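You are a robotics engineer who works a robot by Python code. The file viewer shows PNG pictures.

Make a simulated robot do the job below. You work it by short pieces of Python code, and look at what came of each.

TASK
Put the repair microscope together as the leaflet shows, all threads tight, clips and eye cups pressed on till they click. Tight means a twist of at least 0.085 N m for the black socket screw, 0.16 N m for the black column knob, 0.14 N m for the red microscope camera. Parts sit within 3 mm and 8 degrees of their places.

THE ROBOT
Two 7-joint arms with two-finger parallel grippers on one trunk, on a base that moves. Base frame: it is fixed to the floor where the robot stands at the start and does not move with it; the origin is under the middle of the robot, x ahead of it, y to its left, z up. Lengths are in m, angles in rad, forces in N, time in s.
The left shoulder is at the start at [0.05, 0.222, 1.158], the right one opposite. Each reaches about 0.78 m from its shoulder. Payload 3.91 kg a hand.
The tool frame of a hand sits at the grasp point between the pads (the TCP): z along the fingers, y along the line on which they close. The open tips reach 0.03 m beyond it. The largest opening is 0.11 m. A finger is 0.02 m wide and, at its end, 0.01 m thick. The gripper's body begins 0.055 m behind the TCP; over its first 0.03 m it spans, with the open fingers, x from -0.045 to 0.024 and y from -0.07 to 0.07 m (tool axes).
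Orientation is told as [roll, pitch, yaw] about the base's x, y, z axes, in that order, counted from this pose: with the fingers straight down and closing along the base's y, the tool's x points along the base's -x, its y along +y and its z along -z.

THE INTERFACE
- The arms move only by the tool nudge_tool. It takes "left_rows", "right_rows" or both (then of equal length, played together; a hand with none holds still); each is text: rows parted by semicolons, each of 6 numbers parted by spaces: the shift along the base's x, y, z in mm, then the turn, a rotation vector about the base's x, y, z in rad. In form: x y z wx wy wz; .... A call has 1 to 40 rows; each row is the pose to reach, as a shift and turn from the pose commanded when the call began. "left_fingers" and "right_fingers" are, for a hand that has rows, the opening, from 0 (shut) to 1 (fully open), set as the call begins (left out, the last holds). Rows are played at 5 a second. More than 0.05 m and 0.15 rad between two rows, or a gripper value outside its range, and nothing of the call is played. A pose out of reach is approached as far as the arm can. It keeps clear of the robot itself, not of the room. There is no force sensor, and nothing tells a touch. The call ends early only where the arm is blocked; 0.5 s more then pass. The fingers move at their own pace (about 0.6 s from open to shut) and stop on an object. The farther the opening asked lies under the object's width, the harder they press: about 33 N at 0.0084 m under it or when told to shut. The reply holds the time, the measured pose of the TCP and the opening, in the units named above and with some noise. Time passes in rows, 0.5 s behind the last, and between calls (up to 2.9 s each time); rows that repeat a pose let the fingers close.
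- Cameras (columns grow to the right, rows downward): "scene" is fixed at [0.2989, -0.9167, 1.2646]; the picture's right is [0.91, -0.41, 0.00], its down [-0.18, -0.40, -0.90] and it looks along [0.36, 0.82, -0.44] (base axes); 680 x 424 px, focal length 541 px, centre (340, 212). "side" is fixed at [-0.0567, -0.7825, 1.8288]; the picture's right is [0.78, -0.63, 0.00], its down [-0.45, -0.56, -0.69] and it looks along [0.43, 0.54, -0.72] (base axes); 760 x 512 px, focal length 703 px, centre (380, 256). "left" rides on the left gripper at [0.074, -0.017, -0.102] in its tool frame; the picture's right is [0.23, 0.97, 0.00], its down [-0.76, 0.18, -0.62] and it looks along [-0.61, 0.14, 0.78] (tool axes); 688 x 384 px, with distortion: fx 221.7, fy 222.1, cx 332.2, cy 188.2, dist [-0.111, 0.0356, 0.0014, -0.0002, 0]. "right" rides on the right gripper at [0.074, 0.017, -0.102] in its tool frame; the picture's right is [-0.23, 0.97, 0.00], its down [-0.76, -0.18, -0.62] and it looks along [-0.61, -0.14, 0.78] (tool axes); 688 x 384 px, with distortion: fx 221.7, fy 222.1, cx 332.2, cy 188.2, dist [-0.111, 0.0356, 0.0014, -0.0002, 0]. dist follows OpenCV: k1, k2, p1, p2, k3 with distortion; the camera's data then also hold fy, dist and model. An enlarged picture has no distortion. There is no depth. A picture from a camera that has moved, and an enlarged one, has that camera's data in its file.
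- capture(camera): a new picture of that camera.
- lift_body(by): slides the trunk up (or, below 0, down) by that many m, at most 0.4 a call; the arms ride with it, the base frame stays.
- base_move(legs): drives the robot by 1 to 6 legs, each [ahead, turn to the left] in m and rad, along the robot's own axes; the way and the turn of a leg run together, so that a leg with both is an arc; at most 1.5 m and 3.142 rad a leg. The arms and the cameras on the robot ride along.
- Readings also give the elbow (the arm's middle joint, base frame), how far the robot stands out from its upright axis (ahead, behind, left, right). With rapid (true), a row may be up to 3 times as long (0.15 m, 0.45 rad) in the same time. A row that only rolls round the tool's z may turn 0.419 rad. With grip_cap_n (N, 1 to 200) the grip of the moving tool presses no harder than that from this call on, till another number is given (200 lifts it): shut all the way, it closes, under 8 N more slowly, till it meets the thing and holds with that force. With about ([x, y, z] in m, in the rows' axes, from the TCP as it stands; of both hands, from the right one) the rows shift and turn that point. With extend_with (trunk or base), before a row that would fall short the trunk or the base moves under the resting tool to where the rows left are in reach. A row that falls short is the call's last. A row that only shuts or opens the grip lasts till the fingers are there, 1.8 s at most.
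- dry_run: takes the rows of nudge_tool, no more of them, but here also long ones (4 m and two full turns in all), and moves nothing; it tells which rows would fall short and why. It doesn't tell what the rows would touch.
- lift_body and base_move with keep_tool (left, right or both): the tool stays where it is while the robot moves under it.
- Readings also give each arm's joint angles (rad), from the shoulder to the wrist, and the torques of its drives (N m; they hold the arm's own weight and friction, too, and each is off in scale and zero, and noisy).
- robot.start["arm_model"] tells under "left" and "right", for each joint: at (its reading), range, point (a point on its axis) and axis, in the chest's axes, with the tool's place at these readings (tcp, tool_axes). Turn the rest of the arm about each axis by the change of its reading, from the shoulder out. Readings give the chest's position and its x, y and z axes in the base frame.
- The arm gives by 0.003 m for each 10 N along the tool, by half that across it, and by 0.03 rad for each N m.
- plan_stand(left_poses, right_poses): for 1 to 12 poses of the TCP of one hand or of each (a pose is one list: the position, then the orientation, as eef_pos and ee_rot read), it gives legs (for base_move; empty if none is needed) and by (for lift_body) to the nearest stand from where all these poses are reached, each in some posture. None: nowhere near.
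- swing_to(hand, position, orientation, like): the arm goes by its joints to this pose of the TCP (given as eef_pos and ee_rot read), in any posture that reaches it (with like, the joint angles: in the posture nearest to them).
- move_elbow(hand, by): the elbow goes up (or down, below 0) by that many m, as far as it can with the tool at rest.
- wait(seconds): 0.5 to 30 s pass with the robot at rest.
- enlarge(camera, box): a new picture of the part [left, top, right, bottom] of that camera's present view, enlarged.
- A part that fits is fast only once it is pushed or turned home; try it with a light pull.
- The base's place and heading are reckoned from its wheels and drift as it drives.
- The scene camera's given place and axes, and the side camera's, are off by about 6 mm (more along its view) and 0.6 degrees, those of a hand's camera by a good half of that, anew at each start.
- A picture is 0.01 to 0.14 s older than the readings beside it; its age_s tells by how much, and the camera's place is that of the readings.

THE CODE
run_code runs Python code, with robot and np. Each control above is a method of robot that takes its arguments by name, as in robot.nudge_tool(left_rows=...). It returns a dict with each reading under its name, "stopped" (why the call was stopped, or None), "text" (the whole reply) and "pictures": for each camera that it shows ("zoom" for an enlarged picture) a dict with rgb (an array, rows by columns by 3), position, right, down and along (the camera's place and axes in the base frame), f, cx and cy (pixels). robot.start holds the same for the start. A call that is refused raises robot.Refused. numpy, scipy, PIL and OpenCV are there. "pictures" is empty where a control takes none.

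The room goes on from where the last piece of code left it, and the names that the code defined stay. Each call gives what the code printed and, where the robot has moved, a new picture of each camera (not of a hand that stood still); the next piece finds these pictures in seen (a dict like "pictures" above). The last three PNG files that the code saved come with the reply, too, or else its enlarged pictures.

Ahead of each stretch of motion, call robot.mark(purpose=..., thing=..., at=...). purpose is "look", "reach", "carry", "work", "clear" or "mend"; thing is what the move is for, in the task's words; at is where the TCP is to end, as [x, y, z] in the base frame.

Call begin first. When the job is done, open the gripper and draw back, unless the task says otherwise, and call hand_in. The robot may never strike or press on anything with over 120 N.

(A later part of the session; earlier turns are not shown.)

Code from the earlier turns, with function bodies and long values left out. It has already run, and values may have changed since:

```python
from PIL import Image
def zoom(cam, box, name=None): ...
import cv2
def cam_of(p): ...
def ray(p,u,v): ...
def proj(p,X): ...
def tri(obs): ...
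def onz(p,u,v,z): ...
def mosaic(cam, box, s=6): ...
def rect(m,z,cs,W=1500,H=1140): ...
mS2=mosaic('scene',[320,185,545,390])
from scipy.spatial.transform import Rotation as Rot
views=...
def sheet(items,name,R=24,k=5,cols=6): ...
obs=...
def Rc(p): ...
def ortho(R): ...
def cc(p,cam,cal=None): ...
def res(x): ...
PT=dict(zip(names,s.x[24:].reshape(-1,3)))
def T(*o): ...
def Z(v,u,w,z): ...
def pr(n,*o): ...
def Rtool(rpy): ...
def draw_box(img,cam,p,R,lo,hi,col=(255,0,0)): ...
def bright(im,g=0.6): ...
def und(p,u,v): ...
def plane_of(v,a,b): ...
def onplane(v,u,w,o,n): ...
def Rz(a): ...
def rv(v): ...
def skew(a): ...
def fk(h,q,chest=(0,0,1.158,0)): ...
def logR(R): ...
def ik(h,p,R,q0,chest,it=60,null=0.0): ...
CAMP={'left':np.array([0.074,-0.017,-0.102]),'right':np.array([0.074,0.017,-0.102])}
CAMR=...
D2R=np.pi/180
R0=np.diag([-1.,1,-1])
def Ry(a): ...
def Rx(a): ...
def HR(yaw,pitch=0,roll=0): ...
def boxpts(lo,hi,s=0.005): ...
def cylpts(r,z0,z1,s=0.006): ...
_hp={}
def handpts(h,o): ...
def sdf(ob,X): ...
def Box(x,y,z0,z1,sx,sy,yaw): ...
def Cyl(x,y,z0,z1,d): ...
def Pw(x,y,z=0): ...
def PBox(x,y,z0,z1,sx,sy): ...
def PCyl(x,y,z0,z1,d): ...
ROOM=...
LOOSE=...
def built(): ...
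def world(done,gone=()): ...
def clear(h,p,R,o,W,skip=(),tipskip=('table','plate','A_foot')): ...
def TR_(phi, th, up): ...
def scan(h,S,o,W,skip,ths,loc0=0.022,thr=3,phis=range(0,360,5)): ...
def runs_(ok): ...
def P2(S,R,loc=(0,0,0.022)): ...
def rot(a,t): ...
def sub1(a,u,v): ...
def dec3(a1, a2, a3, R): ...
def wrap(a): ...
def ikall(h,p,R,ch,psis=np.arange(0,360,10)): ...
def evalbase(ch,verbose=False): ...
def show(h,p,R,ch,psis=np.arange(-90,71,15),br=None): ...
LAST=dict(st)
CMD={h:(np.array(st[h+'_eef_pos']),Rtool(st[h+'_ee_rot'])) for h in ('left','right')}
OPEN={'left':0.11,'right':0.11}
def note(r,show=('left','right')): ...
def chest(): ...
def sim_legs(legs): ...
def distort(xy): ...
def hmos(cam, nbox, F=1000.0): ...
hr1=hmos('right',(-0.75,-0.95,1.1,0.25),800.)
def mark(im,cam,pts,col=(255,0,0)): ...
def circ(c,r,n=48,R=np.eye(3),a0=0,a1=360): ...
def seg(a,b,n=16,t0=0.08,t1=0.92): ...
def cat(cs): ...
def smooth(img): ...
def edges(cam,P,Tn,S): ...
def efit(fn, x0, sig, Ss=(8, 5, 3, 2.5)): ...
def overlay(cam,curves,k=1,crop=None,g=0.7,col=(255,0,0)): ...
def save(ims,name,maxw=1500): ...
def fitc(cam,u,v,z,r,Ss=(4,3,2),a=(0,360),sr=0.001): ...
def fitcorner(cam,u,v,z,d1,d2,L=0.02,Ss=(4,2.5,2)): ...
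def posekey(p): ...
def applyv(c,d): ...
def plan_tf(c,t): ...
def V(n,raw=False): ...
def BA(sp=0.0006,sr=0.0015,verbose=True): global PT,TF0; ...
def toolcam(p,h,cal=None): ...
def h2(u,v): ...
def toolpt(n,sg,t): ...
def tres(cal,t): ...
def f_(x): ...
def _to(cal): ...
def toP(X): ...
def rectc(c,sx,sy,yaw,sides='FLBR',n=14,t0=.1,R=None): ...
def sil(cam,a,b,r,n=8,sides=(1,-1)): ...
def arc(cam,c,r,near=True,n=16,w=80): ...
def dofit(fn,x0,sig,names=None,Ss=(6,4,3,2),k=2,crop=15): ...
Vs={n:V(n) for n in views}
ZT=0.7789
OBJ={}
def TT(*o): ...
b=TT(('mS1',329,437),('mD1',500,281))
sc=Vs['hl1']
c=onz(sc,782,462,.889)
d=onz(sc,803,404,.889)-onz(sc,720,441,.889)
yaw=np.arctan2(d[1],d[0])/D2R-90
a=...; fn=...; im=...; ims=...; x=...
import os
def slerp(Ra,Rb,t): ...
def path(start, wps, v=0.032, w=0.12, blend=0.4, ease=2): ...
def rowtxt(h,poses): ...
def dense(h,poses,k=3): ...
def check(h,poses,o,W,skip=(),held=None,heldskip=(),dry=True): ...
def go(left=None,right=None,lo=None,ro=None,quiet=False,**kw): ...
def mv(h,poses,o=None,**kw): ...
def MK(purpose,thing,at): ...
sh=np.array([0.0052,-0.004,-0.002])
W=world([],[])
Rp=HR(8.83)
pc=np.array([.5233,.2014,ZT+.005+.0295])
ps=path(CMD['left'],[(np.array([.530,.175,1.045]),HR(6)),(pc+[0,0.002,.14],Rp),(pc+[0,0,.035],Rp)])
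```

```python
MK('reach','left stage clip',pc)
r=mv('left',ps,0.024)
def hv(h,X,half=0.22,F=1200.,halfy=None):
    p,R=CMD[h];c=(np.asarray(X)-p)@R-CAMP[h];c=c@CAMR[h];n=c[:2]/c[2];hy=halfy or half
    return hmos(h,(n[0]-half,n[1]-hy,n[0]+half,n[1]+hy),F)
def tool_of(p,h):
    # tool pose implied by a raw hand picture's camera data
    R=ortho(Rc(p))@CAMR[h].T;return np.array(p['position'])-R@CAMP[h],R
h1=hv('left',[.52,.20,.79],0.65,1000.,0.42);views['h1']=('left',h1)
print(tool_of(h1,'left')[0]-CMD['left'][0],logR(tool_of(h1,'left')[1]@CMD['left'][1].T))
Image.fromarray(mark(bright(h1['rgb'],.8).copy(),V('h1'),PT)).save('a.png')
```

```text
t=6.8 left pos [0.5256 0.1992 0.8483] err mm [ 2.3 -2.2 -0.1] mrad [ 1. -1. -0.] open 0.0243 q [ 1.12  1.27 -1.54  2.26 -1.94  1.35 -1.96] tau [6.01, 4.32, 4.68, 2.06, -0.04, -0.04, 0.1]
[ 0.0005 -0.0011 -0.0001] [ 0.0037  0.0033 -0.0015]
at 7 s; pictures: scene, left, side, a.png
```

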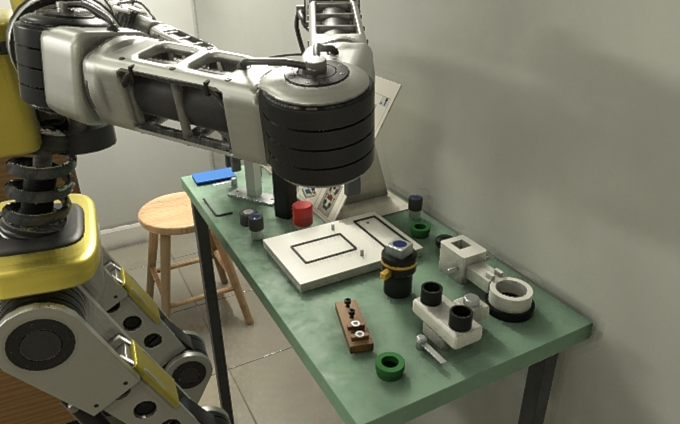

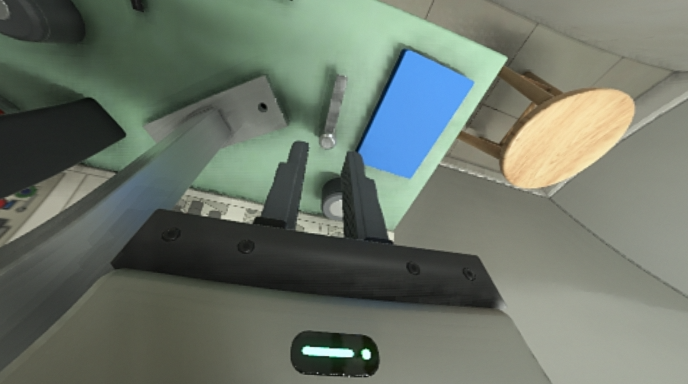

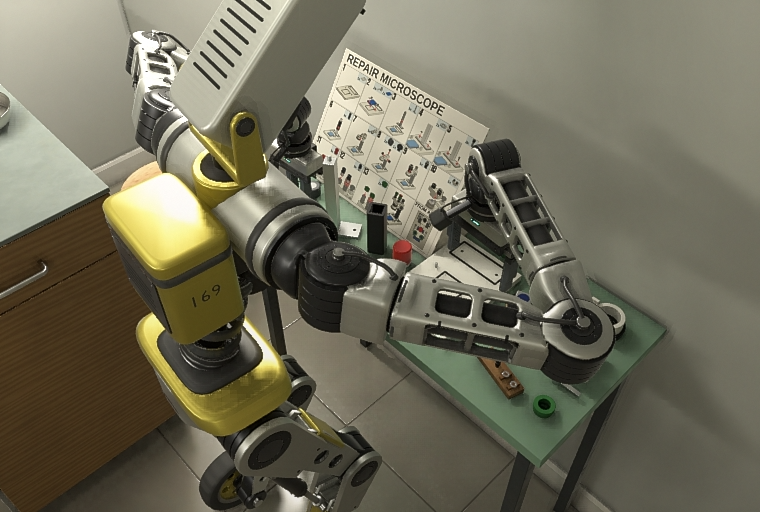

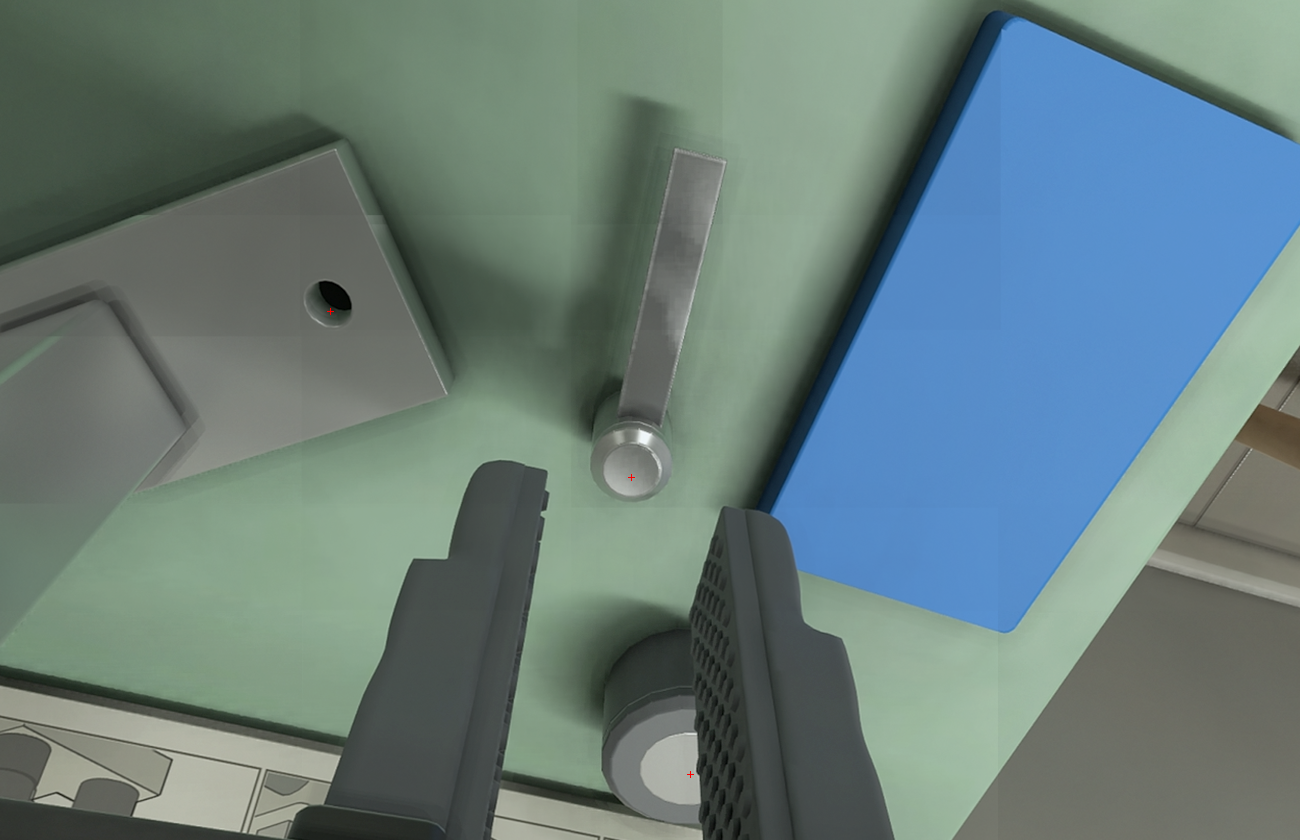

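```python
def camat(pic,h,p,R):
    q=dict(pic);Rw=R@CAMR[h];q.update(position=p+R@CAMP[h],right=Rw[:,0],down=Rw[:,1],along=Rw[:,2]);return cc(q,h)
OFF={h:np.zeros(6) for h in('left','right')}
def true(h,d=None):
    d=OFF[h] if d is None else d
    return CMD[h][0]+d[:3],rv(d[3:])@CMD[h][1]
def guess(h,pic):
    p1,R1=tool_of(pic,h);p2=np.array(LAST[h+'_eef_pos']);R2=Rtool(LAST[h+'_ee_rot']);p,R=CMD[h]
    return np.r_[(p1+p2)/2-p,(logR(R1@R.T)+logR(R2@R.T))/2]
def locate(h,pics,curves,extra=(),esig=(),Ss=(12,7,4,2.5),sp=0.0007,sr=0.0015,d0=None,k=1,crop=25,set_=True):
    # curves(cam,e)-> list of (P,T) in the base frame
    if not isinstance(pics,list): pics=[pics]
    d0=guess(h,pics[0]) if d0 is None else d0
    def fn(x):
        p,R=true(h,x[:6]);o=[]
        for pic in pics: c=camat(pic,h,p,R);o.append((c,cat(curves(c,x[6:]))))
        return o
    x,i=efit(fn,np.r_[d0,extra],[sp]*3+[sr]*3+list(esig),Ss)
    if set_: OFF[h]=x[:6].copy()
    print(h,'offset mm',np.round(x[:3]*1000,2),'mrad',np.round(x[3:6]*1000,1),'(readings',np.round(d0*1000,1),')',{a:float(b) for a,b in i.items()},x[6:] if len(extra) else '')
    return x[6:],[overlay(c,[cur],k,crop) for c,cur in fn(x)]
def cur(c,e):
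    R=Rz(188.83*D2R);c0=np.array([.5233,.2014,0])
    return [circ(PT['hA'],.0034,20),circ(PT['clipL'],.005,20),rectc(c0+R@[.028,0,0]+[0,0,.7908],.04,.0079,188.83,'LRB',8),circ(PT['kB'],.01,12,a0=200,a1=340),
      rectc((PT['hA']+PT['hB'])/2,.04,.114,38.67,'L',8),rectc([e[0],e[1],.7891],.09,.056,e[2],'LB'),rectc([e[0],e[1],ZT+.0003],.09,.056,e[2],'R')]
e,im=locate('left',h1,cur,[.4891,.2559,2.1],[.001,.001,.5]);save(im,'a.png');OBJ['mat']=e
```

```text
left offset mm [ 2.8  -3.24  2.09] mrad [43.6 41.7  7.4] (readings [ 1.4 -1.6 -0.1  2.4  1.2 -0.8] ) {'inl': 0.7, 'rms': 0.4} [0.4896 0.2604 1.2217]
at 7 s; pictures: a.png
```

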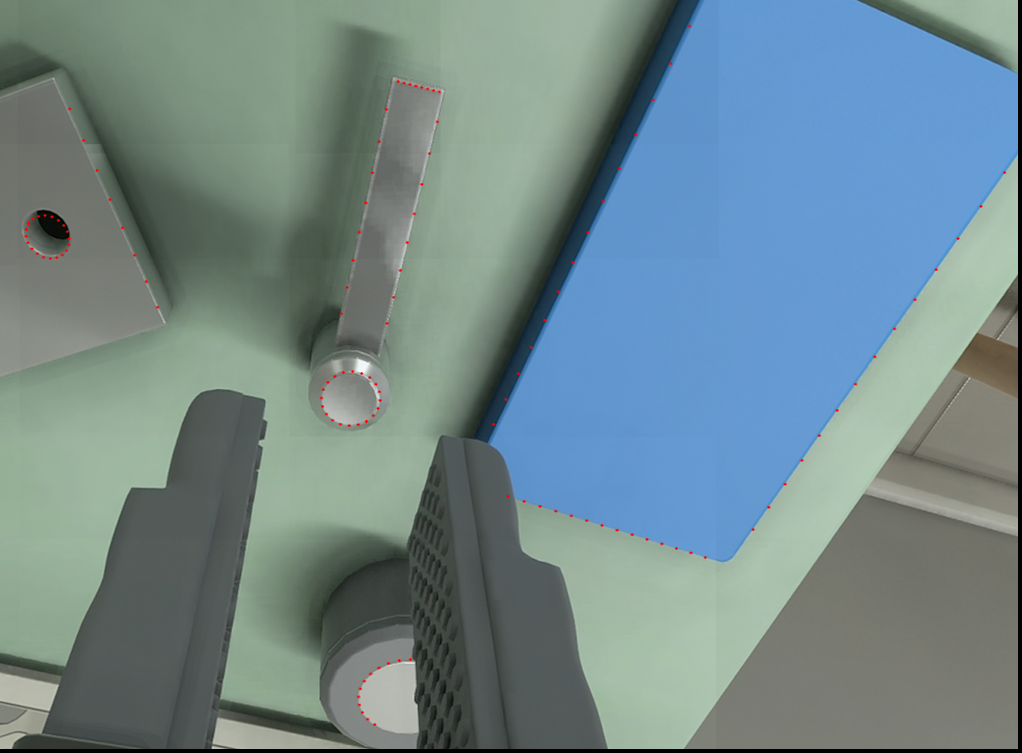

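```python
def coarse(cam,P,Tn,S):
    uv=proj(cam,P);t=proj(cam,P+Tn*1e-4)-uv;t/=np.linalg.norm(t,axis=1)[:,None]+1e-12;nrm=np.c_[-t[:,1],t[:,0]]
    im=smooth(cam['rgb']);g=np.arange(-S,S+.1,1.0);sh=np.stack(np.meshgrid(g,g),-1).reshape(-1,2)
    X=uv[None]+sh[:,None]
    f=lambda Y:cv2.remap(im,Y[...,0].astype(np.float32),Y[...,1].astype(np.float32),cv2.INTER_LINEAR,borderMode=cv2.BORDER_REPLICATE)
    sc=np.minimum(np.linalg.norm(f(X+1.5*nrm)-f(X-1.5*nrm),axis=2),0.06).mean(1)
    return sh[sc.argmax()]
def efit(fn,x0,sig,Ss=(8,5,3,2.5),C=0,pw=1.5):
    x0=np.array(x0,float);sig=np.array(sig,float);z=np.zeros(len(x0));n=len(z)
    def uvs(z): return np.vstack([proj(c,P) for c,(P,Tn) in fn(x0+z*sig)])
    def jac(z):
        u=uvs(z);return u,np.stack([(uvs(z+1e-2*np.eye(n)[i])-u)/1e-2 for i in range(n)],-1)
    if C:
        d=np.vstack([np.tile(coarse(c,P,Tn,C),(len(P),1)) for c,(P,Tn) in fn(x0)])
        u,J=jac(z);J=J.reshape(-1,n)/6;z=np.linalg.solve(J.T@J+pw**2*np.eye(n),J.T@d.ravel()/6)
    for S in Ss:
        M=[edges(c,P,Tn,S) for c,(P,Tn) in fn(x0+z*sig)];tg=np.vstack([m[0] for m in M]);nr=np.vstack([m[1] for m in M]);w=np.concatenate([m[2] for m in M])
        u,J=jac(z);A=np.einsum('ij,ijk->ik',nr,J);b=((tg-u)*nr).sum(1);dz=np.zeros(n);fs=max(0.6,S/4)
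        for it in range(12):
            rr=A@dz-b;ww=w**2/(1+(rr/(fs*(3 if it<2 else 1)))**2)
            dz=np.linalg.solve(A.T@(A*ww[:,None])+pw**2*np.eye(n),A.T@(b*ww)-pw**2*z)
        z=z+dz
    rr=A@dz-b;inl=(np.abs(rr)<1)&(w>0.3)
    return x0+z*sig,dict(inl=round(float(inl.mean()),2),rms=round(float(np.sqrt(np.mean(rr[inl]**2))),2) if inl.any() else 9)
def locate(h,pics,curves,extra=(),esig=(),Ss=(6,4,3,2.5),sp=0.0007,sr=0.0012,d0=None,k=1,crop=25,set_=True,C=14):
    if not isinstance(pics,list): pics=[pics]
    d0=guess(h,pics[0]) if d0 is None else d0
    def fn(x):
        p,R=true(h,x[:6]);o=[]
        for pic in pics: c=camat(pic,h,p,R);o.append((c,cat(curves(c,x[6:]))))
        return o
    x,i=efit(fn,np.r_[d0,extra],[sp]*3+[sr]*3+list(esig),Ss,C)
    if set_: OFF[h]=x[:6].copy()
    print(h,'offset mm',np.round(x[:3]*1000,2),'mrad',np.round(x[3:6]*1000,1),'(readings',np.round(d0*1000,1),')',i,x[6:] if len(extra) else '')
    return x[6:],[overlay(c,[cur],k,crop) for c,cur in fn(x)]
e,im=locate('left',h1,cur,[.4891,.2559,2.1],[.0005,.0005,.3]);save(im,'a.png');OBJ['mat']=e
```

```text
left offset mm [ 1.43 -0.6  -0.02] mrad [ 2.5  1.2 -0.8] (readings [ 1.4 -1.6 -0.1  2.4  1.2 -0.8] ) {'inl': 0.78, 'rms': 0.31} [0.4891 0.2558 2.1559]
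at 7 s; pictures: a.png
```

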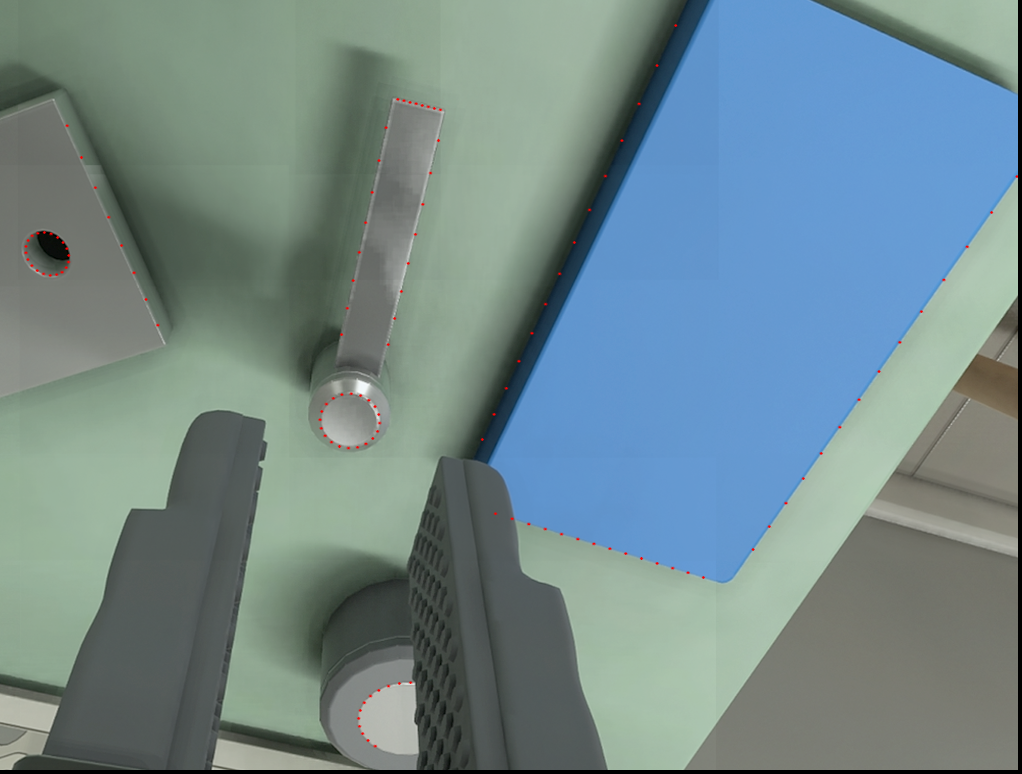

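```python
def cf(h,p,R): return np.asarray(p,float)-OFF[h][:3],rv(-OFF[h][3:])@R
def to(h,wps,**k): return path(CMD[h],[cf(h,p,R) for p,R in wps],**k)
def grip(h,o=0.0,**kw): return mv(h,[CMD[h]],o,**kw)
ps=to('left',[(pc,Rp)],v=0.02)
check('left',ps,0.024,W,skip=['clipL'],dry=False)
mv('left',ps)
r=grip('left')
h1=hv('left',[.52,.20,.79],0.45,1000.,0.35)
def cur(c,e):
    return [circ(PT['hA'],.0034,20),rectc((PT['hA']+PT['hB'])/2,.04,.114,38.67,'L',8),rectc([.4891,.2558,.7891],.09,.056,2.15,'R')]
Image.fromarray(bright(h1['rgb'],.8)).save('a.png')
```

```text
left 4 rows; hand clearance (np.float64(2.4), 'tip', 'mat') at row 4.0; 
t=8.0 left pos [0.5239 0.1995 0.8134] err mm [ 2.  -2.5 -0. ] mrad [ 3.  2. -1.] open 0.0243 q [ 1.07  1.23 -1.62  2.2  -2.02  1.26 -1.96] tau [6.32, 4.56, 4.52, 1.93, 0.0, -0.04, 0.01]
t=8.5 left pos [0.5239 0.1997 0.8132] err mm [ 2.  -2.3 -0.2] mrad [ 3.  2. -1.] open 0.013 q [ 1.07  1.23 -1.62  2.2  -2.03  1.26 -1.96] tau [6.41, 3.28, 4.63, 1.86, 0.08, 0.1, 0.08]
at 9 s; pictures: scene, left, side, a.png
```

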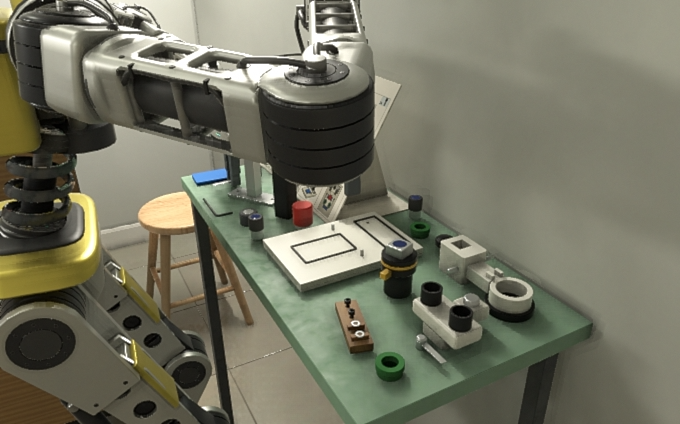

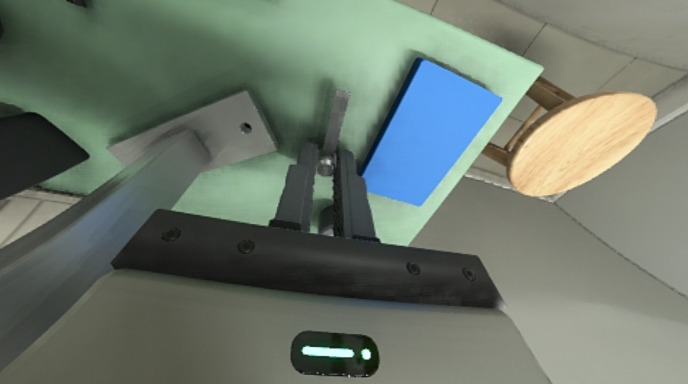

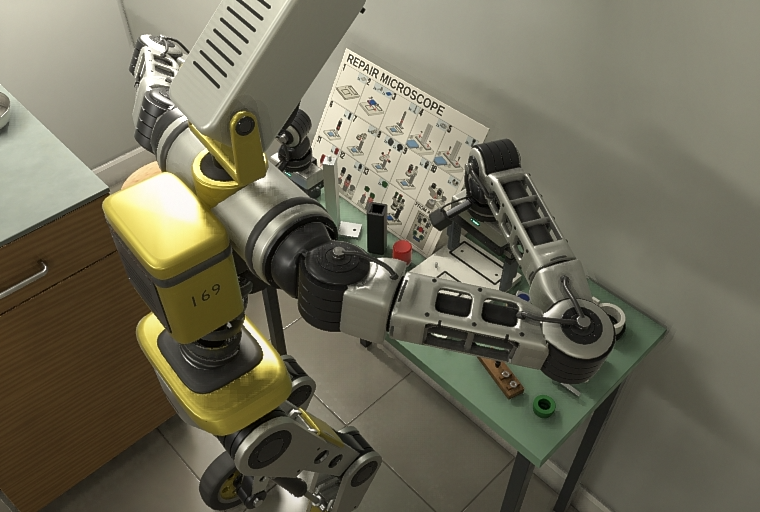

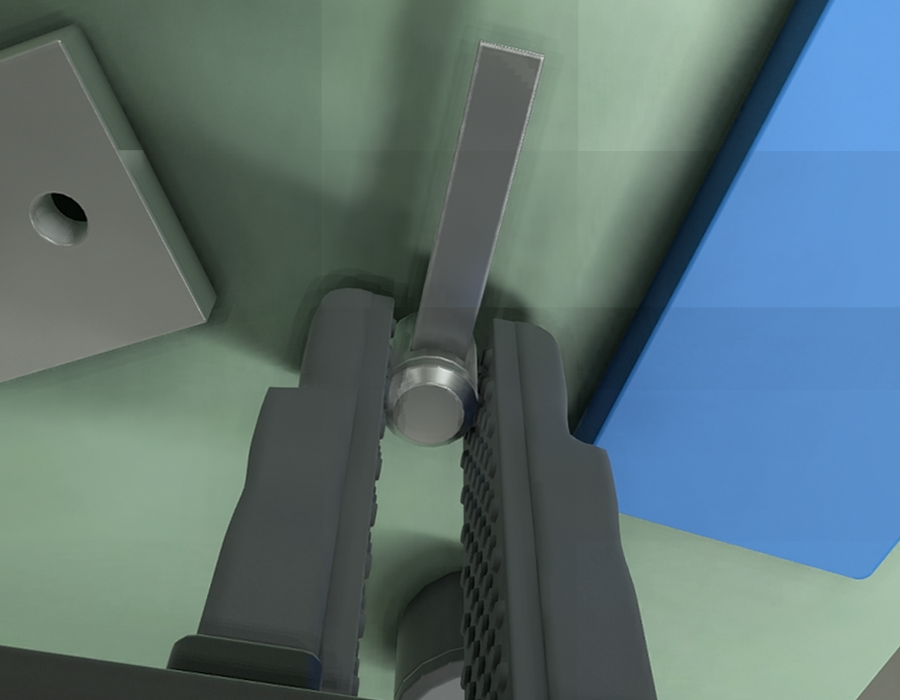

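```python
ims=[]
t1=TT(('mS2',671,611),('mD2',1017,815));t2=TT(('mS2',848,760),('mD2',1194,941));cp=TT(('mS2',910,676),('mD2',1182,819))
for n,t,ro,ri in (('tube1',t1,.0145,.012),('tube2',t2,.0145,.012)):
    def fn(x): return [(Vs[v],cat([arc(Vs[v],x[:3],x[3],False,14),circ(x[:3],x[4],24),sil(Vs[v],[x[0],x[1],x[2]-.003],[x[0],x[1],x[2]-.017],x[3]),arc(Vs[v],[x[0],x[1],x[5]],x[3],True,14)])) for v in('mS2','mD2')]
    x,im=dofit(fn,[*t,ro,ri,t[2]-.02],[.002,.002,.002,.001,.001,.002],'x y z ro ri zb',Ss=(8,5,3,2),k=1);ims+=im;OBJ[n]=x
def fn(x): return [(Vs[v],cat([circ(x[:3],x[3],24),sil(Vs[v],[x[0],x[1],x[2]-.003],[x[0],x[1],x[2]-.007],x[4],4)])) for v in('mS2','mD2')]
x,im=dofit(fn,[*cp,.0105,.012],[.002,.002,.002,.001,.001],'x y z rt r',k=1);ims+=im;OBJ['port']=x
hc=(OBJ['tube1'][:3]+OBJ['tube2'][:3])/2;d=OBJ['tube1'][:3]-OBJ['tube2'][:3];hy=np.arctan2(d[1],d[0])/D2R-90
print('head',hc,hy,np.linalg.norm(d),Rz(hy*D2R).T@(OBJ['port'][:3]-hc))
def toH(X): return Rz(hy*D2R).T@(X-[hc[0],hc[1],ZT])
for n,o in dict(FRtop=(('mS2',815,925),('mD2',1178,1062)),FRbot=(('mS2',812,984),('mD2',1172,1094)),BRtop=(('mS2',970,858),('mD2',1268,975)),FLtop=(('mS2',560,695),('mD2',920,868)),extBR=(('mS2',1014,735),('mD2',1258,843)),extBL=(('mS2',905,655),('mD2',1165,777)),lowFR=(('mS2',750,988),('mD2',1095,1080)),lowFL=(('mS2',620,885),('mD2',968,1003))).items(): print(n,toH(TT(*o)))
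save(ims,'a.png')
Image.fromarray(bright(cv2.resize(mS2['rgb'][540:1020,530:1060],None,fx=2,fy=2),.7)).save('b.png');Image.fromarray(bright(cv2.resize(hr1['rgb'][520:940,120:720],None,fx=2,fy=2),.7)).save('c.png')
```

```text
{'inl': 0.94, 'rms': 0.4} x=0.6596 y=-0.4017 z=0.8410 ro=0.0148 ri=0.0118 zb=0.8190
{'inl': 0.95, 'rms': 0.4} x=0.6650 y=-0.4635 z=0.8409 ro=0.0148 ri=0.0118 zb=0.8189
{'inl': 0.8, 'rms': 0.39} x=0.7074 y=-0.4286 z=0.8276 rt=0.0097 r=0.0110
head [ 0.6623 -0.4326  0.841 ] 4.968442937097478 0.06205523437095113 [ 0.0452  0.0001 -0.0134]
FRtop [-0.0172 -0.0446  0.0338]
FRbot [-0.0176 -0.0463  0.0195]
BRtop [ 0.0239 -0.046   0.0369]
FLtop [-0.0173  0.0472  0.0357]
extBR [ 0.0623 -0.017   0.0368]
extBL [0.0584 0.0152 0.041 ]
lowFR [-0.0146 -0.023  -0.001 ]
lowFL [-0.0195  0.0191 -0.0004]
at 9 s; pictures: a.png, b.png, c.png
```

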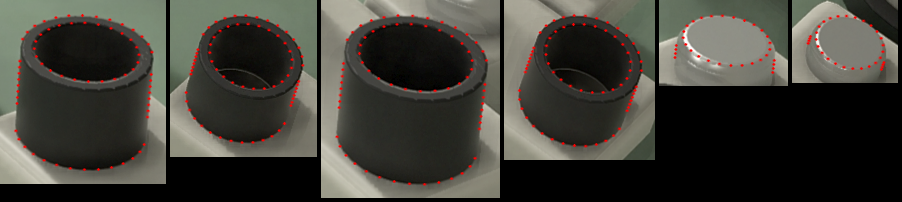

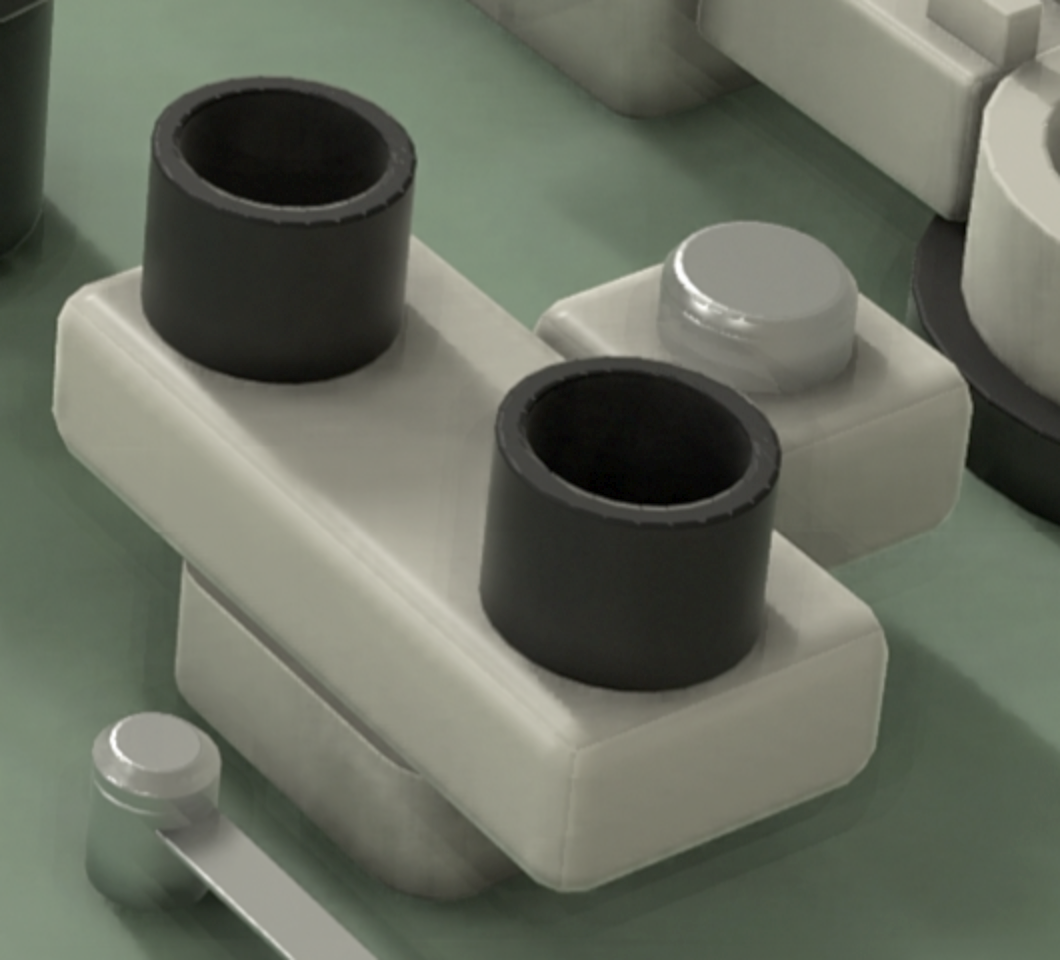

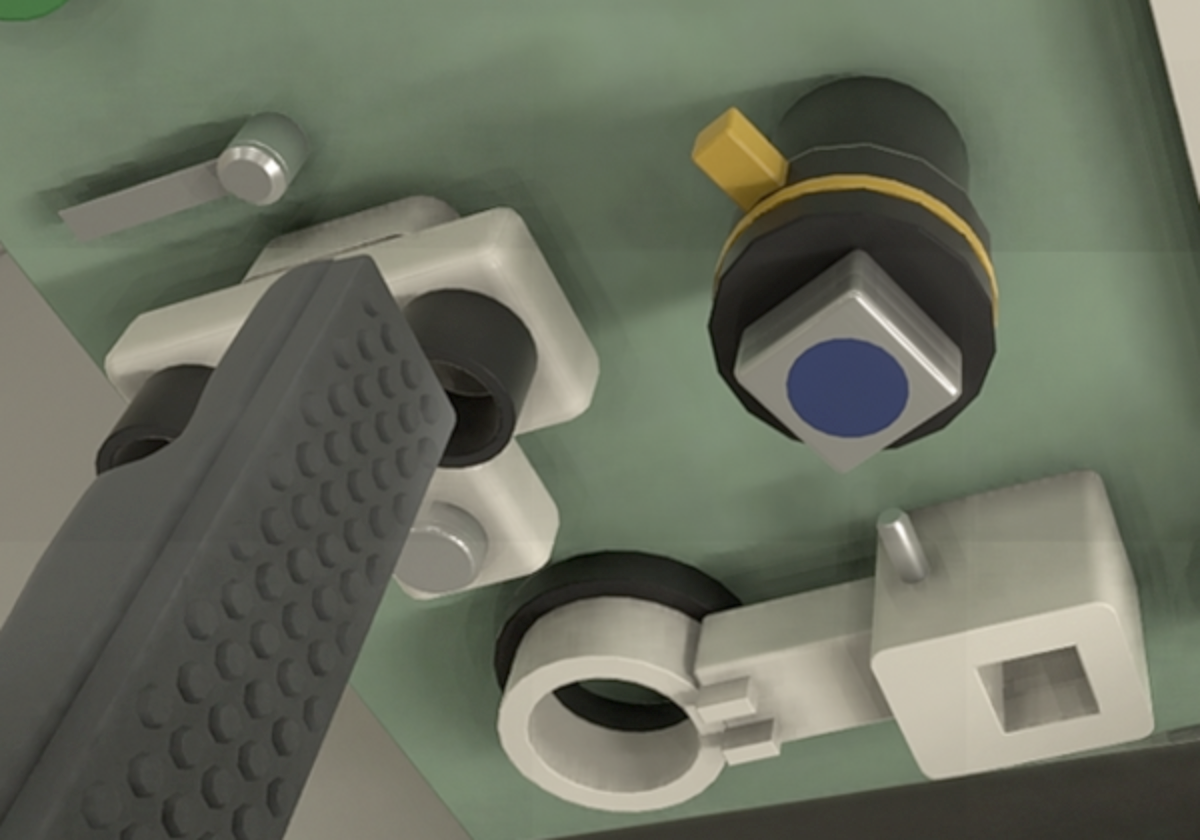

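```python
def onx(cam,u,v,x):
    o,d=ray(cam,u,v);return o+d*(x-o[0])/d[0]
c=toolcam(h1,'left')
for n,uv in dict(tipin=(393,298),tipout=(318,312),stepin=(299,388),stepout=(268,388),kink=(248,470),kink2=(240,505),top=(198,632),Rtipin=(494,319),Rtipout=(556,345),Rstepin=(572,437),Rstepout=(606,449),Rkink=(620,545),Rtop=(653,698)).items():
    print(n,[np.round(onx(c,*uv,x)*1000,1) for x in(.008,.010,.0125)])
def fn(x):
    R=Rz(hy*D2R);c0=np.array([hc[0],hc[1],ZT]);k=lambda X,Y,Z:c0+R@[X,Y,Z];r_=.003
    xf,xb,yh,zb,xe,ye=x;o=[]
    for v in('mS2','mD2','hr1'):
        cam=Vs[v];cs=[]
        def rounded(a,b,pick):
            s1=sil(cam,a,b,r_,8,(1,));s2=sil(cam,a,b,r_,8,(-1,));cs.append(s1 if pick(s1[0][0]-s2[0][0])>0 else s2)
        rounded(k(xf+r_,.025,zb+r_),k(xf+r_,yh-r_,zb+r_),lambda d:-d[0]-d[2])
        if v!='hr1':
            rounded(k(xf+r_,-.025,zb+r_),k(xf+r_,-yh+r_,zb+r_),lambda d:-d[0]-d[2])
            rounded(k(xf+r_,-yh+r_,zb+r_),k(xb-r_,-yh+r_,zb+r_),lambda d:-d[1]-d[2])
            rounded(k(xf+r_,yh-r_,zb+r_),k(xf+r_,yh-r_,.04-r_),lambda d:d[1]-d[0])
            rounded(k(xb-r_,-yh+r_,zb+r_),k(xb-r_,-yh+r_,.04-r_),lambda d:d[0]-d[1])
            rounded(k(xe-r_,-ye+r_,.023),k(xe-r_,-ye+r_,.04-r_),lambda d:d[0]-d[1])
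            rounded(k(.03,ye-r_,.04-r_),k(.045,ye-r_,.04-r_),lambda d:d[1]+d[2])
        else:
            rounded(k(xf+r_,yh-r_,zb+r_),k(xb-r_,yh-r_,zb+r_),lambda d:d[1]-d[2])
            rounded(k(xb-r_,.03,.04-r_),k(xb-r_,yh-r_,.04-r_),lambda d:d[0]+d[2])
            rounded(k(xe-r_,-.01,.04-r_),k(xe-r_,ye-r_,.04-r_),lambda d:d[0]+d[2])
        o.append((cam,cat(cs)))
    return o
x,im=dofit(fn,[-.018,.025,.048,.019,.063,.018],[.002]*6,'xf xb yh zb xe ye',Ss=(8,5,3,2),k=1,crop=40);save(im,'a.png')
```

```text
tipin [array([ 8. , -7.4, 32.5]), array([10. , -7.5, 28.7]), array([12.5, -7.7, 23.9])]
tipout [array([  8. , -17.6,  24. ]), array([ 10. , -17.4,  20.4]), array([ 12.5, -17.3,  15.9])]
stepin [array([  8. , -17.7,   4.1]), array([ 10. , -17.6,   1.1]), array([ 12.5, -17.4,  -2.7])]
stepout [array([  8. , -21.4,   2.9]), array([ 10. , -21.1,  -0.1]), array([ 12.5, -20.8,  -3.9])]
kink [array([  8. , -21.1, -13.8]), array([ 10. , -20.8, -16.3]), array([ 12.5, -20.6, -19.5])]
kink2 [array([  8. , -20.9, -19.8]), array([ 10. , -20.7, -22.2]), array([ 12.5, -20.4, -25.1])]
top [array([  8. , -21.5, -38.3]), array([ 10. , -21.3, -40.1]), array([ 12.5, -21. , -42.4])]
Rtipin [array([ 8. ,  8. , 32.4]), array([10. ,  7.4, 28.5]), array([12.5,  6.7, 23.7])]
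Rtipout [array([ 8. , 17.4, 28.2]), array([10. , 16.5, 24.5]), array([12.5, 15.4, 19.8])]
Rstepin [array([ 8. , 17.7,  4.7]), array([10. , 16.8,  1.6]), array([12.5, 15.7, -2.2])]
Rstepout [array([ 8. , 22.1,  3.4]), array([10. , 21.1,  0.3]), array([12.5, 19.8, -3.4])]
Rkink [array([  8. ,  21.5, -15.6]), array([ 10. ,  20.5, -18. ]), array([ 12.5,  19.3, -21.1])]
Rtop [array([  8. ,  21.9, -37.9]), array([ 10. ,  20.9, -39.7]), array([ 12.5,  19.6, -42. ])]
{'inl': 0.92, 'rms': 0.44} xf=-0.0193 xb=0.0254 yh=0.0475 zb=0.0174 xe=0.0639 ye=0.0183
at 9 s; pictures: a.png
```

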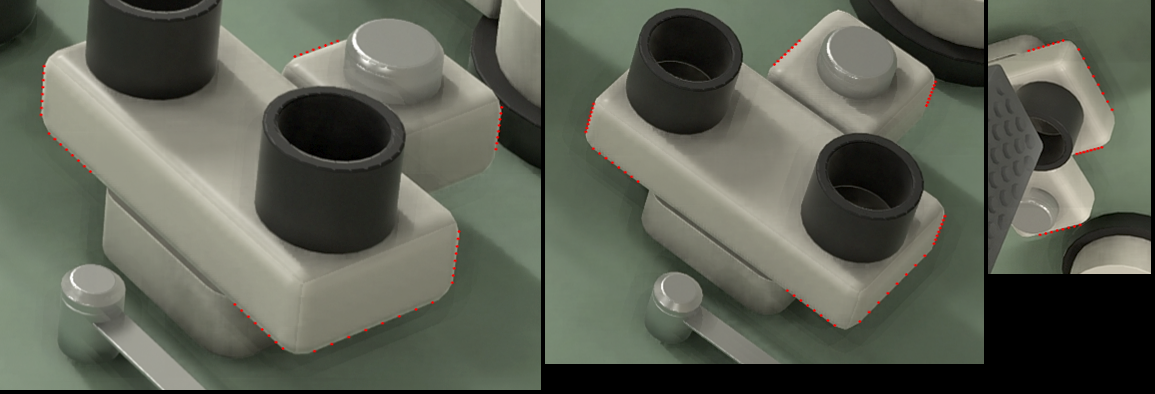

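```python
def handpts(h,o):
    key=(h,round(o,4))
    if key in _hp: return _hp[key]
    d={}
    f=np.vstack([boxpts([-.0098,o/2,.001],[.0098,o/2+.0105,.0295],.004)]); d['tip']=np.vstack([f,f*[1,-1,1]])
    f=np.vstack([boxpts([-.012,o/2,-.045],[.012,o/2+.0147,.001]),boxpts([-.015,o/2,-.057],[.015,o/2+.016,-.043])]); d['finger']=np.vstack([f,f*[1,-1,1]])
    d['body']=np.vstack([boxpts([-.024,-.056,-.10],[.024,.056,-.056],.007),boxpts([-.045,-.025,-.105],[-.024,.025,-.07],.007)])
    d['flange']=cylpts(.034,-.16,-.10,.008)
    u=Rot.random(250,random_state=1).apply([0,0,1.]); d['wrist']=u*0.052+[0,0,-.19]
    c=boxpts([-.014,-.014,-.025],[.014,.014,0.002])@CAMR[h].T+CAMP[h]
    cen=CAMP[h]-0.012*CAMR[h][:,2]
    b=np.vstack([u[:14]*0.009+np.array([.03,0,-.128])*(1-t)+cen*t for t in np.linspace(0,1,8)])
    d['cam']=np.vstack([c,b])
    _hp[key]=d;return d
_hp.clear()
def HBox(X0,X1,Y,z0,z1): c=np.array([hc[0],hc[1],0])+Rz(hy*D2R)@[(X0+X1)/2,0,0];return Box(c[0],c[1],ZT+z0,ZT+z1,X1-X0,2*Y,hy)
LOOSE['head']=HBox(-.0193,.0254,.0475,0,.040);LOOSE['head2']=HBox(.025,.064,.0183,.017,.049)
for n in('tube1','tube2'): LOOSE[n]=Cyl(*OBJ[n][:2],.81,.841,.030)
LOOSE['clipR']=Cyl(.6227,-.4405,ZT,.7971,.014)
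W=world([],['clipL'])
Rr=HR(95.3,0,-8);print(Rr[:,2])
hub=np.array([.6227,-.4405,.7920]);pr_=hub-Rr@[0,0,.0245]
print(clear('right',pr_,Rr,.0185,W,['clipR']),clear('right',pr_,Rr,.0135,W,['clipR']))
pre=pr_-Rr[:,2]*0.12
show('right',pre,Rr,chest(),np.arange(-20,31,10),-1)
q0=np.array(LAST['right_joint angles'])
q1=[a for a in ikall('right',pre,Rr,chest(),[0]) if a[3][5]<0 and a[3][1]<1.6][0][3]
for t in np.linspace(0,1,11):
    p,R,P,A=fk('right',q0+(q1-q0)*t,chest());print(round(t,1),np.round(p,3),np.round(R[:,2],2),clear('right',p,R,0.11,W))
```

```text
[ 0.1386  0.0129 -0.9903]
(np.float64(0.3), 'finger', 'head') (np.float64(2.8), 'finger', 'head')
   0.36 6 -20 [ 0.34  1.25 -0.28  2.03  1.26 -1.64 -1.13] [ 0.32 -0.57  1.07]
   0.48 4 -9 [ 0.59  1.38 -0.62  2.03  1.35 -1.5  -1.09] [ 0.32 -0.58  1.11]
   0.48 4 0 [ 1.45  1.45 -1.57  2.03  1.44 -1.35 -1.06] [ 0.33 -0.59  1.15]
   0.04 3 9 [ 2.32  1.38 -2.52  2.03  1.52 -1.2  -1.05] [ 0.33 -0.58  1.19]
0.0 [ 0.569 -0.273  1.   ] [-0.  0. -1.] (np.float64(117.1), 'tip', 'zoom')
0.1 [ 0.543 -0.217  1.01 ] [-0.17  0.37 -0.91] (np.float64(137.5), 'tip', 'zoom')
0.2 [ 0.536 -0.17   1.049] [-0.23  0.7  -0.68] (np.float64(193.8), 'tip', 'sleeve')
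0.3 [ 0.559 -0.145  1.1  ] [-0.13  0.92 -0.37] (np.float64(192.0), 'tip', 'leaf')
0.4 [ 0.61  -0.149  1.145] [ 0.12  0.99 -0.1 ] (np.float64(167.2), 'tip', 'wall')
0.5 [ 0.673 -0.184  1.164] [0.45 0.89 0.03] (np.float64(105.2), 'tip', 'wall')
0.6 [ 0.729 -0.244  1.147] [ 0.74  0.67 -0.02] (np.float64(64.9), 'tip', 'wall')
0.7 [ 0.755 -0.314  1.098] [ 0.89  0.4  -0.24] (np.float64(70.6), 'tip', 'wall')
0.8 [ 0.74  -0.378  1.032] [ 0.82  0.16 -0.55] (np.float64(70.4), 'tip', 'wall')
0.9 [ 0.685 -0.422  0.971] [ 0.55  0.02 -0.84] (np.float64(71.8), 'tip', 'tube2')
1.0 [ 0.603 -0.442  0.935] [ 0.14  0.01 -0.99] (np.float64(72.6), 'tip', 'tube2')
at 9 s; pictures: none, as the robot has not moved
```

```python
def rpy(R): return [float(a) for a in Rot.from_matrix(R@R0).as_euler('xyz')]
pre=pr_-Rr[:,2]*0.14
sol=[a for a in ikall('right',pre,Rr,chest(),[-12]) if a[3][5]<0 and a[3][1]<1.6][0];print(pre,sol)
MK('reach','right stage clip',pr_)
r=robot.swing_to(hand='right',position=[float(a) for a in pre],orientation=rpy(Rr),like=[float(a) for a in sol[3]])
CMD['right']=(pre.copy(),Rr.copy());note(r);print(r['right_elbow'],r['chest position'])
```

```text
[ 0.5999 -0.4426  0.9549] (np.float64(0.4243345163383967), 6, -11, array([ 0.518 ,  1.3612, -0.4675,  2.0488,  1.3712, -1.5828, -1.093 ]), array([ 0.3231, -0.5838,  1.1067]))
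t=13.5 left pos [0.5239 0.1997 0.8135] err mm [ 2.  -2.3  0.1] mrad [ 3.  2. -1.] open 0.013 q [ 1.08  1.24 -1.62  2.2  -2.02  1.26 -1.96] tau [6.61, 3.66, 4.84, 1.91, 0.08, 0.07, 0.08]
t=13.5 right pos [ 0.6004 -0.4438  0.9543] err mm [ 0.5 -1.2 -0.6] mrad [ 1. -4. -0.] open 0.1097 q [ 0.57  1.38 -0.52  2.05  1.39 -1.57 -1.09] tau [5.1, 7.95, 6.19, 1.23, 0.13, 0.17, 0.04]
[0.3238, -0.5824, 1.1095] [0.2206, -0.073, 1.1563]
at 14 s; pictures: scene, right, side
```

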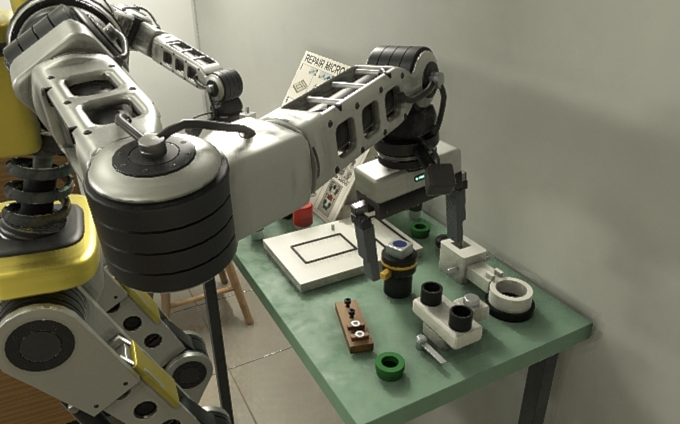

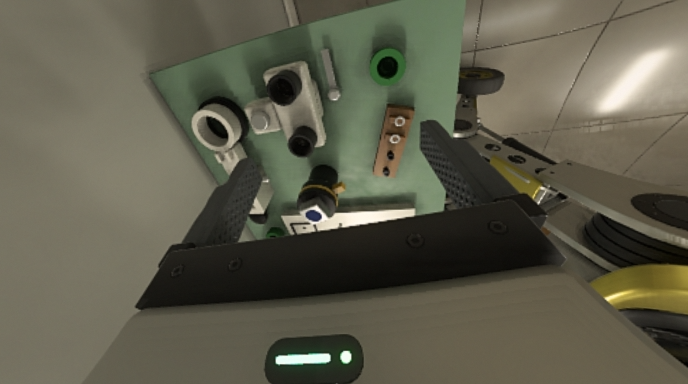

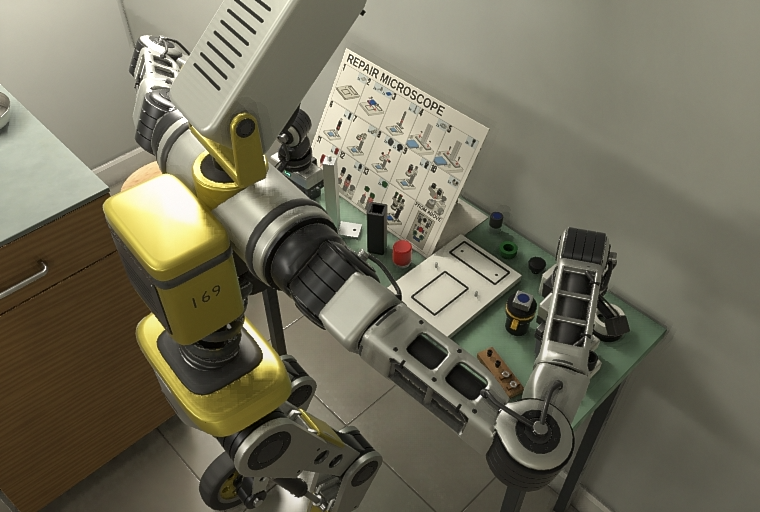

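```python
hr2=hmos('right',(-0.85,-0.75,0.5,0.25),1000.);views['hr2']=('right',hr2)
def autoobs(v,names,Ss=(6,4,2.5),C=10):
    cam=V(v);tl=[]
    for n in names:
        z,r_=PT[n][2],CIRR[n]
        x,i=efit(lambda x:[(cam,circ([x[0],x[1],z],x[2],40))],[*PT[n][:2],r_],[.002,.002,.0003],Ss,C)
        uv=proj(cam,[x[0],x[1],z]);print(n,v,np.round((x[:2]-PT[n][:2])*1000,2),round(x[2]*2000,2),i)
        tl.append(overlay(cam,[circ([x[0],x[1],z],x[2],24)],2,10))
        if i['inl']>0.7: obs[n]=[o for o in obs[n] if o[0]!=v]+[(v,uv[0],uv[1])]
    return tl
CIRR={'W1':.006,'W2':.006,'kA':.01,'kB':.01,'clipL':.005,'clipR':.005,'hA':.0034,'hB':.0034,'zl':.0109,'eye1':.009,'eye2':.009,'bhL':.0033,'bhR':.0033,'stud':.003}
tl=autoobs('hr2',['W1','W2','clipR','zl'])
Image.fromarray(mark(bright(hr2['rgb'],.7).copy(),V('hr2'),PT)).save('a.png');save(tl,'b.png')
```

```text
W1 hr2 [ 0.44 -0.6 ] 11.97 {'inl': 1.0, 'rms': 0.24}
W2 hr2 [ 0.43 -0.58] 11.87 {'inl': 1.0, 'rms': 0.22}
clipR hr2 [ 0.55 -0.11] 9.68 {'inl': 0.88, 'rms': 0.41}
zl hr2 [ 0.4  -0.28] 21.79 {'inl': 1.0, 'rms': 0.09}
at 14 s; pictures: a.png, b.png
```

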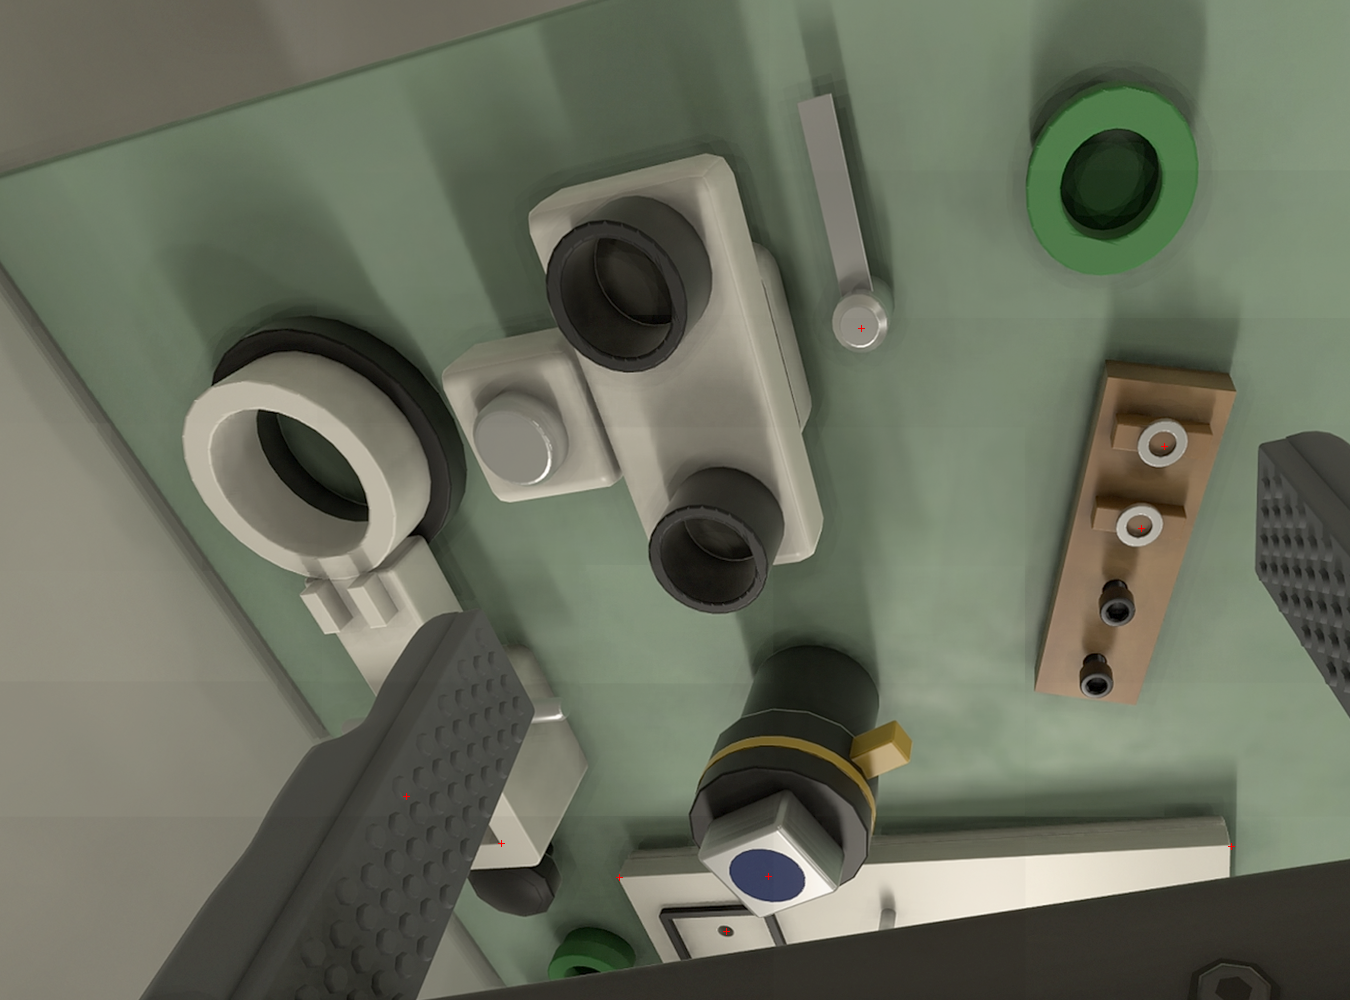

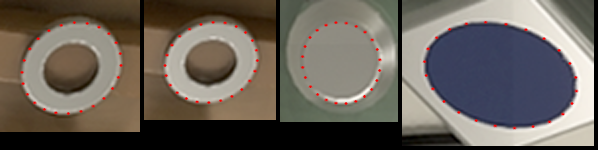

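```python
x,i=efit(lambda x:[(V('hr2'),circ([x[0],x[1],PT['bhR'][2]],.0033,24))],PT['bhR'][:2],[.002,.002],(4,3,2),5);uv=proj(V('hr2'),[*x,PT['bhR'][2]]);obs['bhR'].append(('hr2',*uv))
BA(verbose=False);Vs={n:V(n) for n in views}
for z in (0.0,.012,.015,.018): print(z,[np.round(toH(onz(Vs['hr2'],u,v,ZT+z))*1000,1) for u,v in((777,268),(811,408),(764,283),(798,423))])
def fn(x):
    R=Rz(hy*D2R);c0=np.array([hc[0],hc[1],ZT]);k=lambda X,Y,Z:c0+R@[X,Y,Z];r_=.003
    xf,yh=x;o=[]
    for v in('mS2','mD2','hr1','hr2'):
        cam=Vs[v];cs=[]
        def rounded(a,b,pick):
            s1=sil(cam,a,b,r_,8,(1,));s2=sil(cam,a,b,r_,8,(-1,));cs.append(s1 if pick(s1[0][0]-s2[0][0])>0 else s2)
        if v!='hr2': rounded(k(xf+r_,-.018,r_),k(xf+r_,.018,r_),lambda d:-d[0]-d[2])
        else: rounded(k(xf+r_,-.018,.015),k(xf+r_,.018,.015),lambda d:-d[0])
        if v[0]=='m': rounded(k(xf+r_,yh-r_,r_),k(xf+r_,yh-r_,.015),lambda d:d[1]-d[0])
        o.append((cam,cat(cs)))
    return o
x,im=dofit(fn,[-.022,.023],[.002]*2,'xf yh',Ss=(8,5,3,2),k=2,crop=50);save(im,'a.png');print(toH(PT['clipR']))
```

```text
rms 0.49 tf [ 5.8 -3.4 -1. ]
scene [  0.5   1.5  -0.2  -2.9 -16.1   2.7] [1.3 0.7 0.9 0.6 1.2 0.8]
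side [ 0.5  2.1  2.1 -1.5 -0.8 -0.7] [1.6 1.6 1.  1.1 1.1 1.1]
left [ 4.7 -2.3 -1.2  4.1 -5.5  8.3] [0.1 0.1 0.1 0.8 0.8 0.7]
right [-1.7 -0.   4.  -5.1  0.6 -4.7] [0.1 0.1 0.1 0.7 0.7 0.6]
0.0 [array([-18.5, -17.2,  -0. ]), array([-18.2,  20. ,   0. ]), array([-14.2, -14.3,   0. ]), array([-13.5,  23.6,   0. ])]
0.012 [array([-21.7, -19.9,  12. ]), array([-21.4,  15.7,  12. ]), array([-17.5, -17.1,  12. ]), array([-16.9,  19.1,  12. ])]
0.015 [array([-22.5, -20.5,  15. ]), array([-22.2,  14.6,  15. ]), array([-18.4, -17.8,  15. ]), array([-17.7,  18. ,  15. ])]
0.018 [array([-23.3, -21.2,  18. ]), array([-23. ,  13.6,  18. ]), array([-19.2, -18.5,  18. ]), array([-18.6,  16.9,  18. ])]
{'inl': 0.6, 'rms': 0.35} xf=-0.0203 yh=0.0226
[-0.04   -0.0044  0.0182]
at 14 s; pictures: a.png
```

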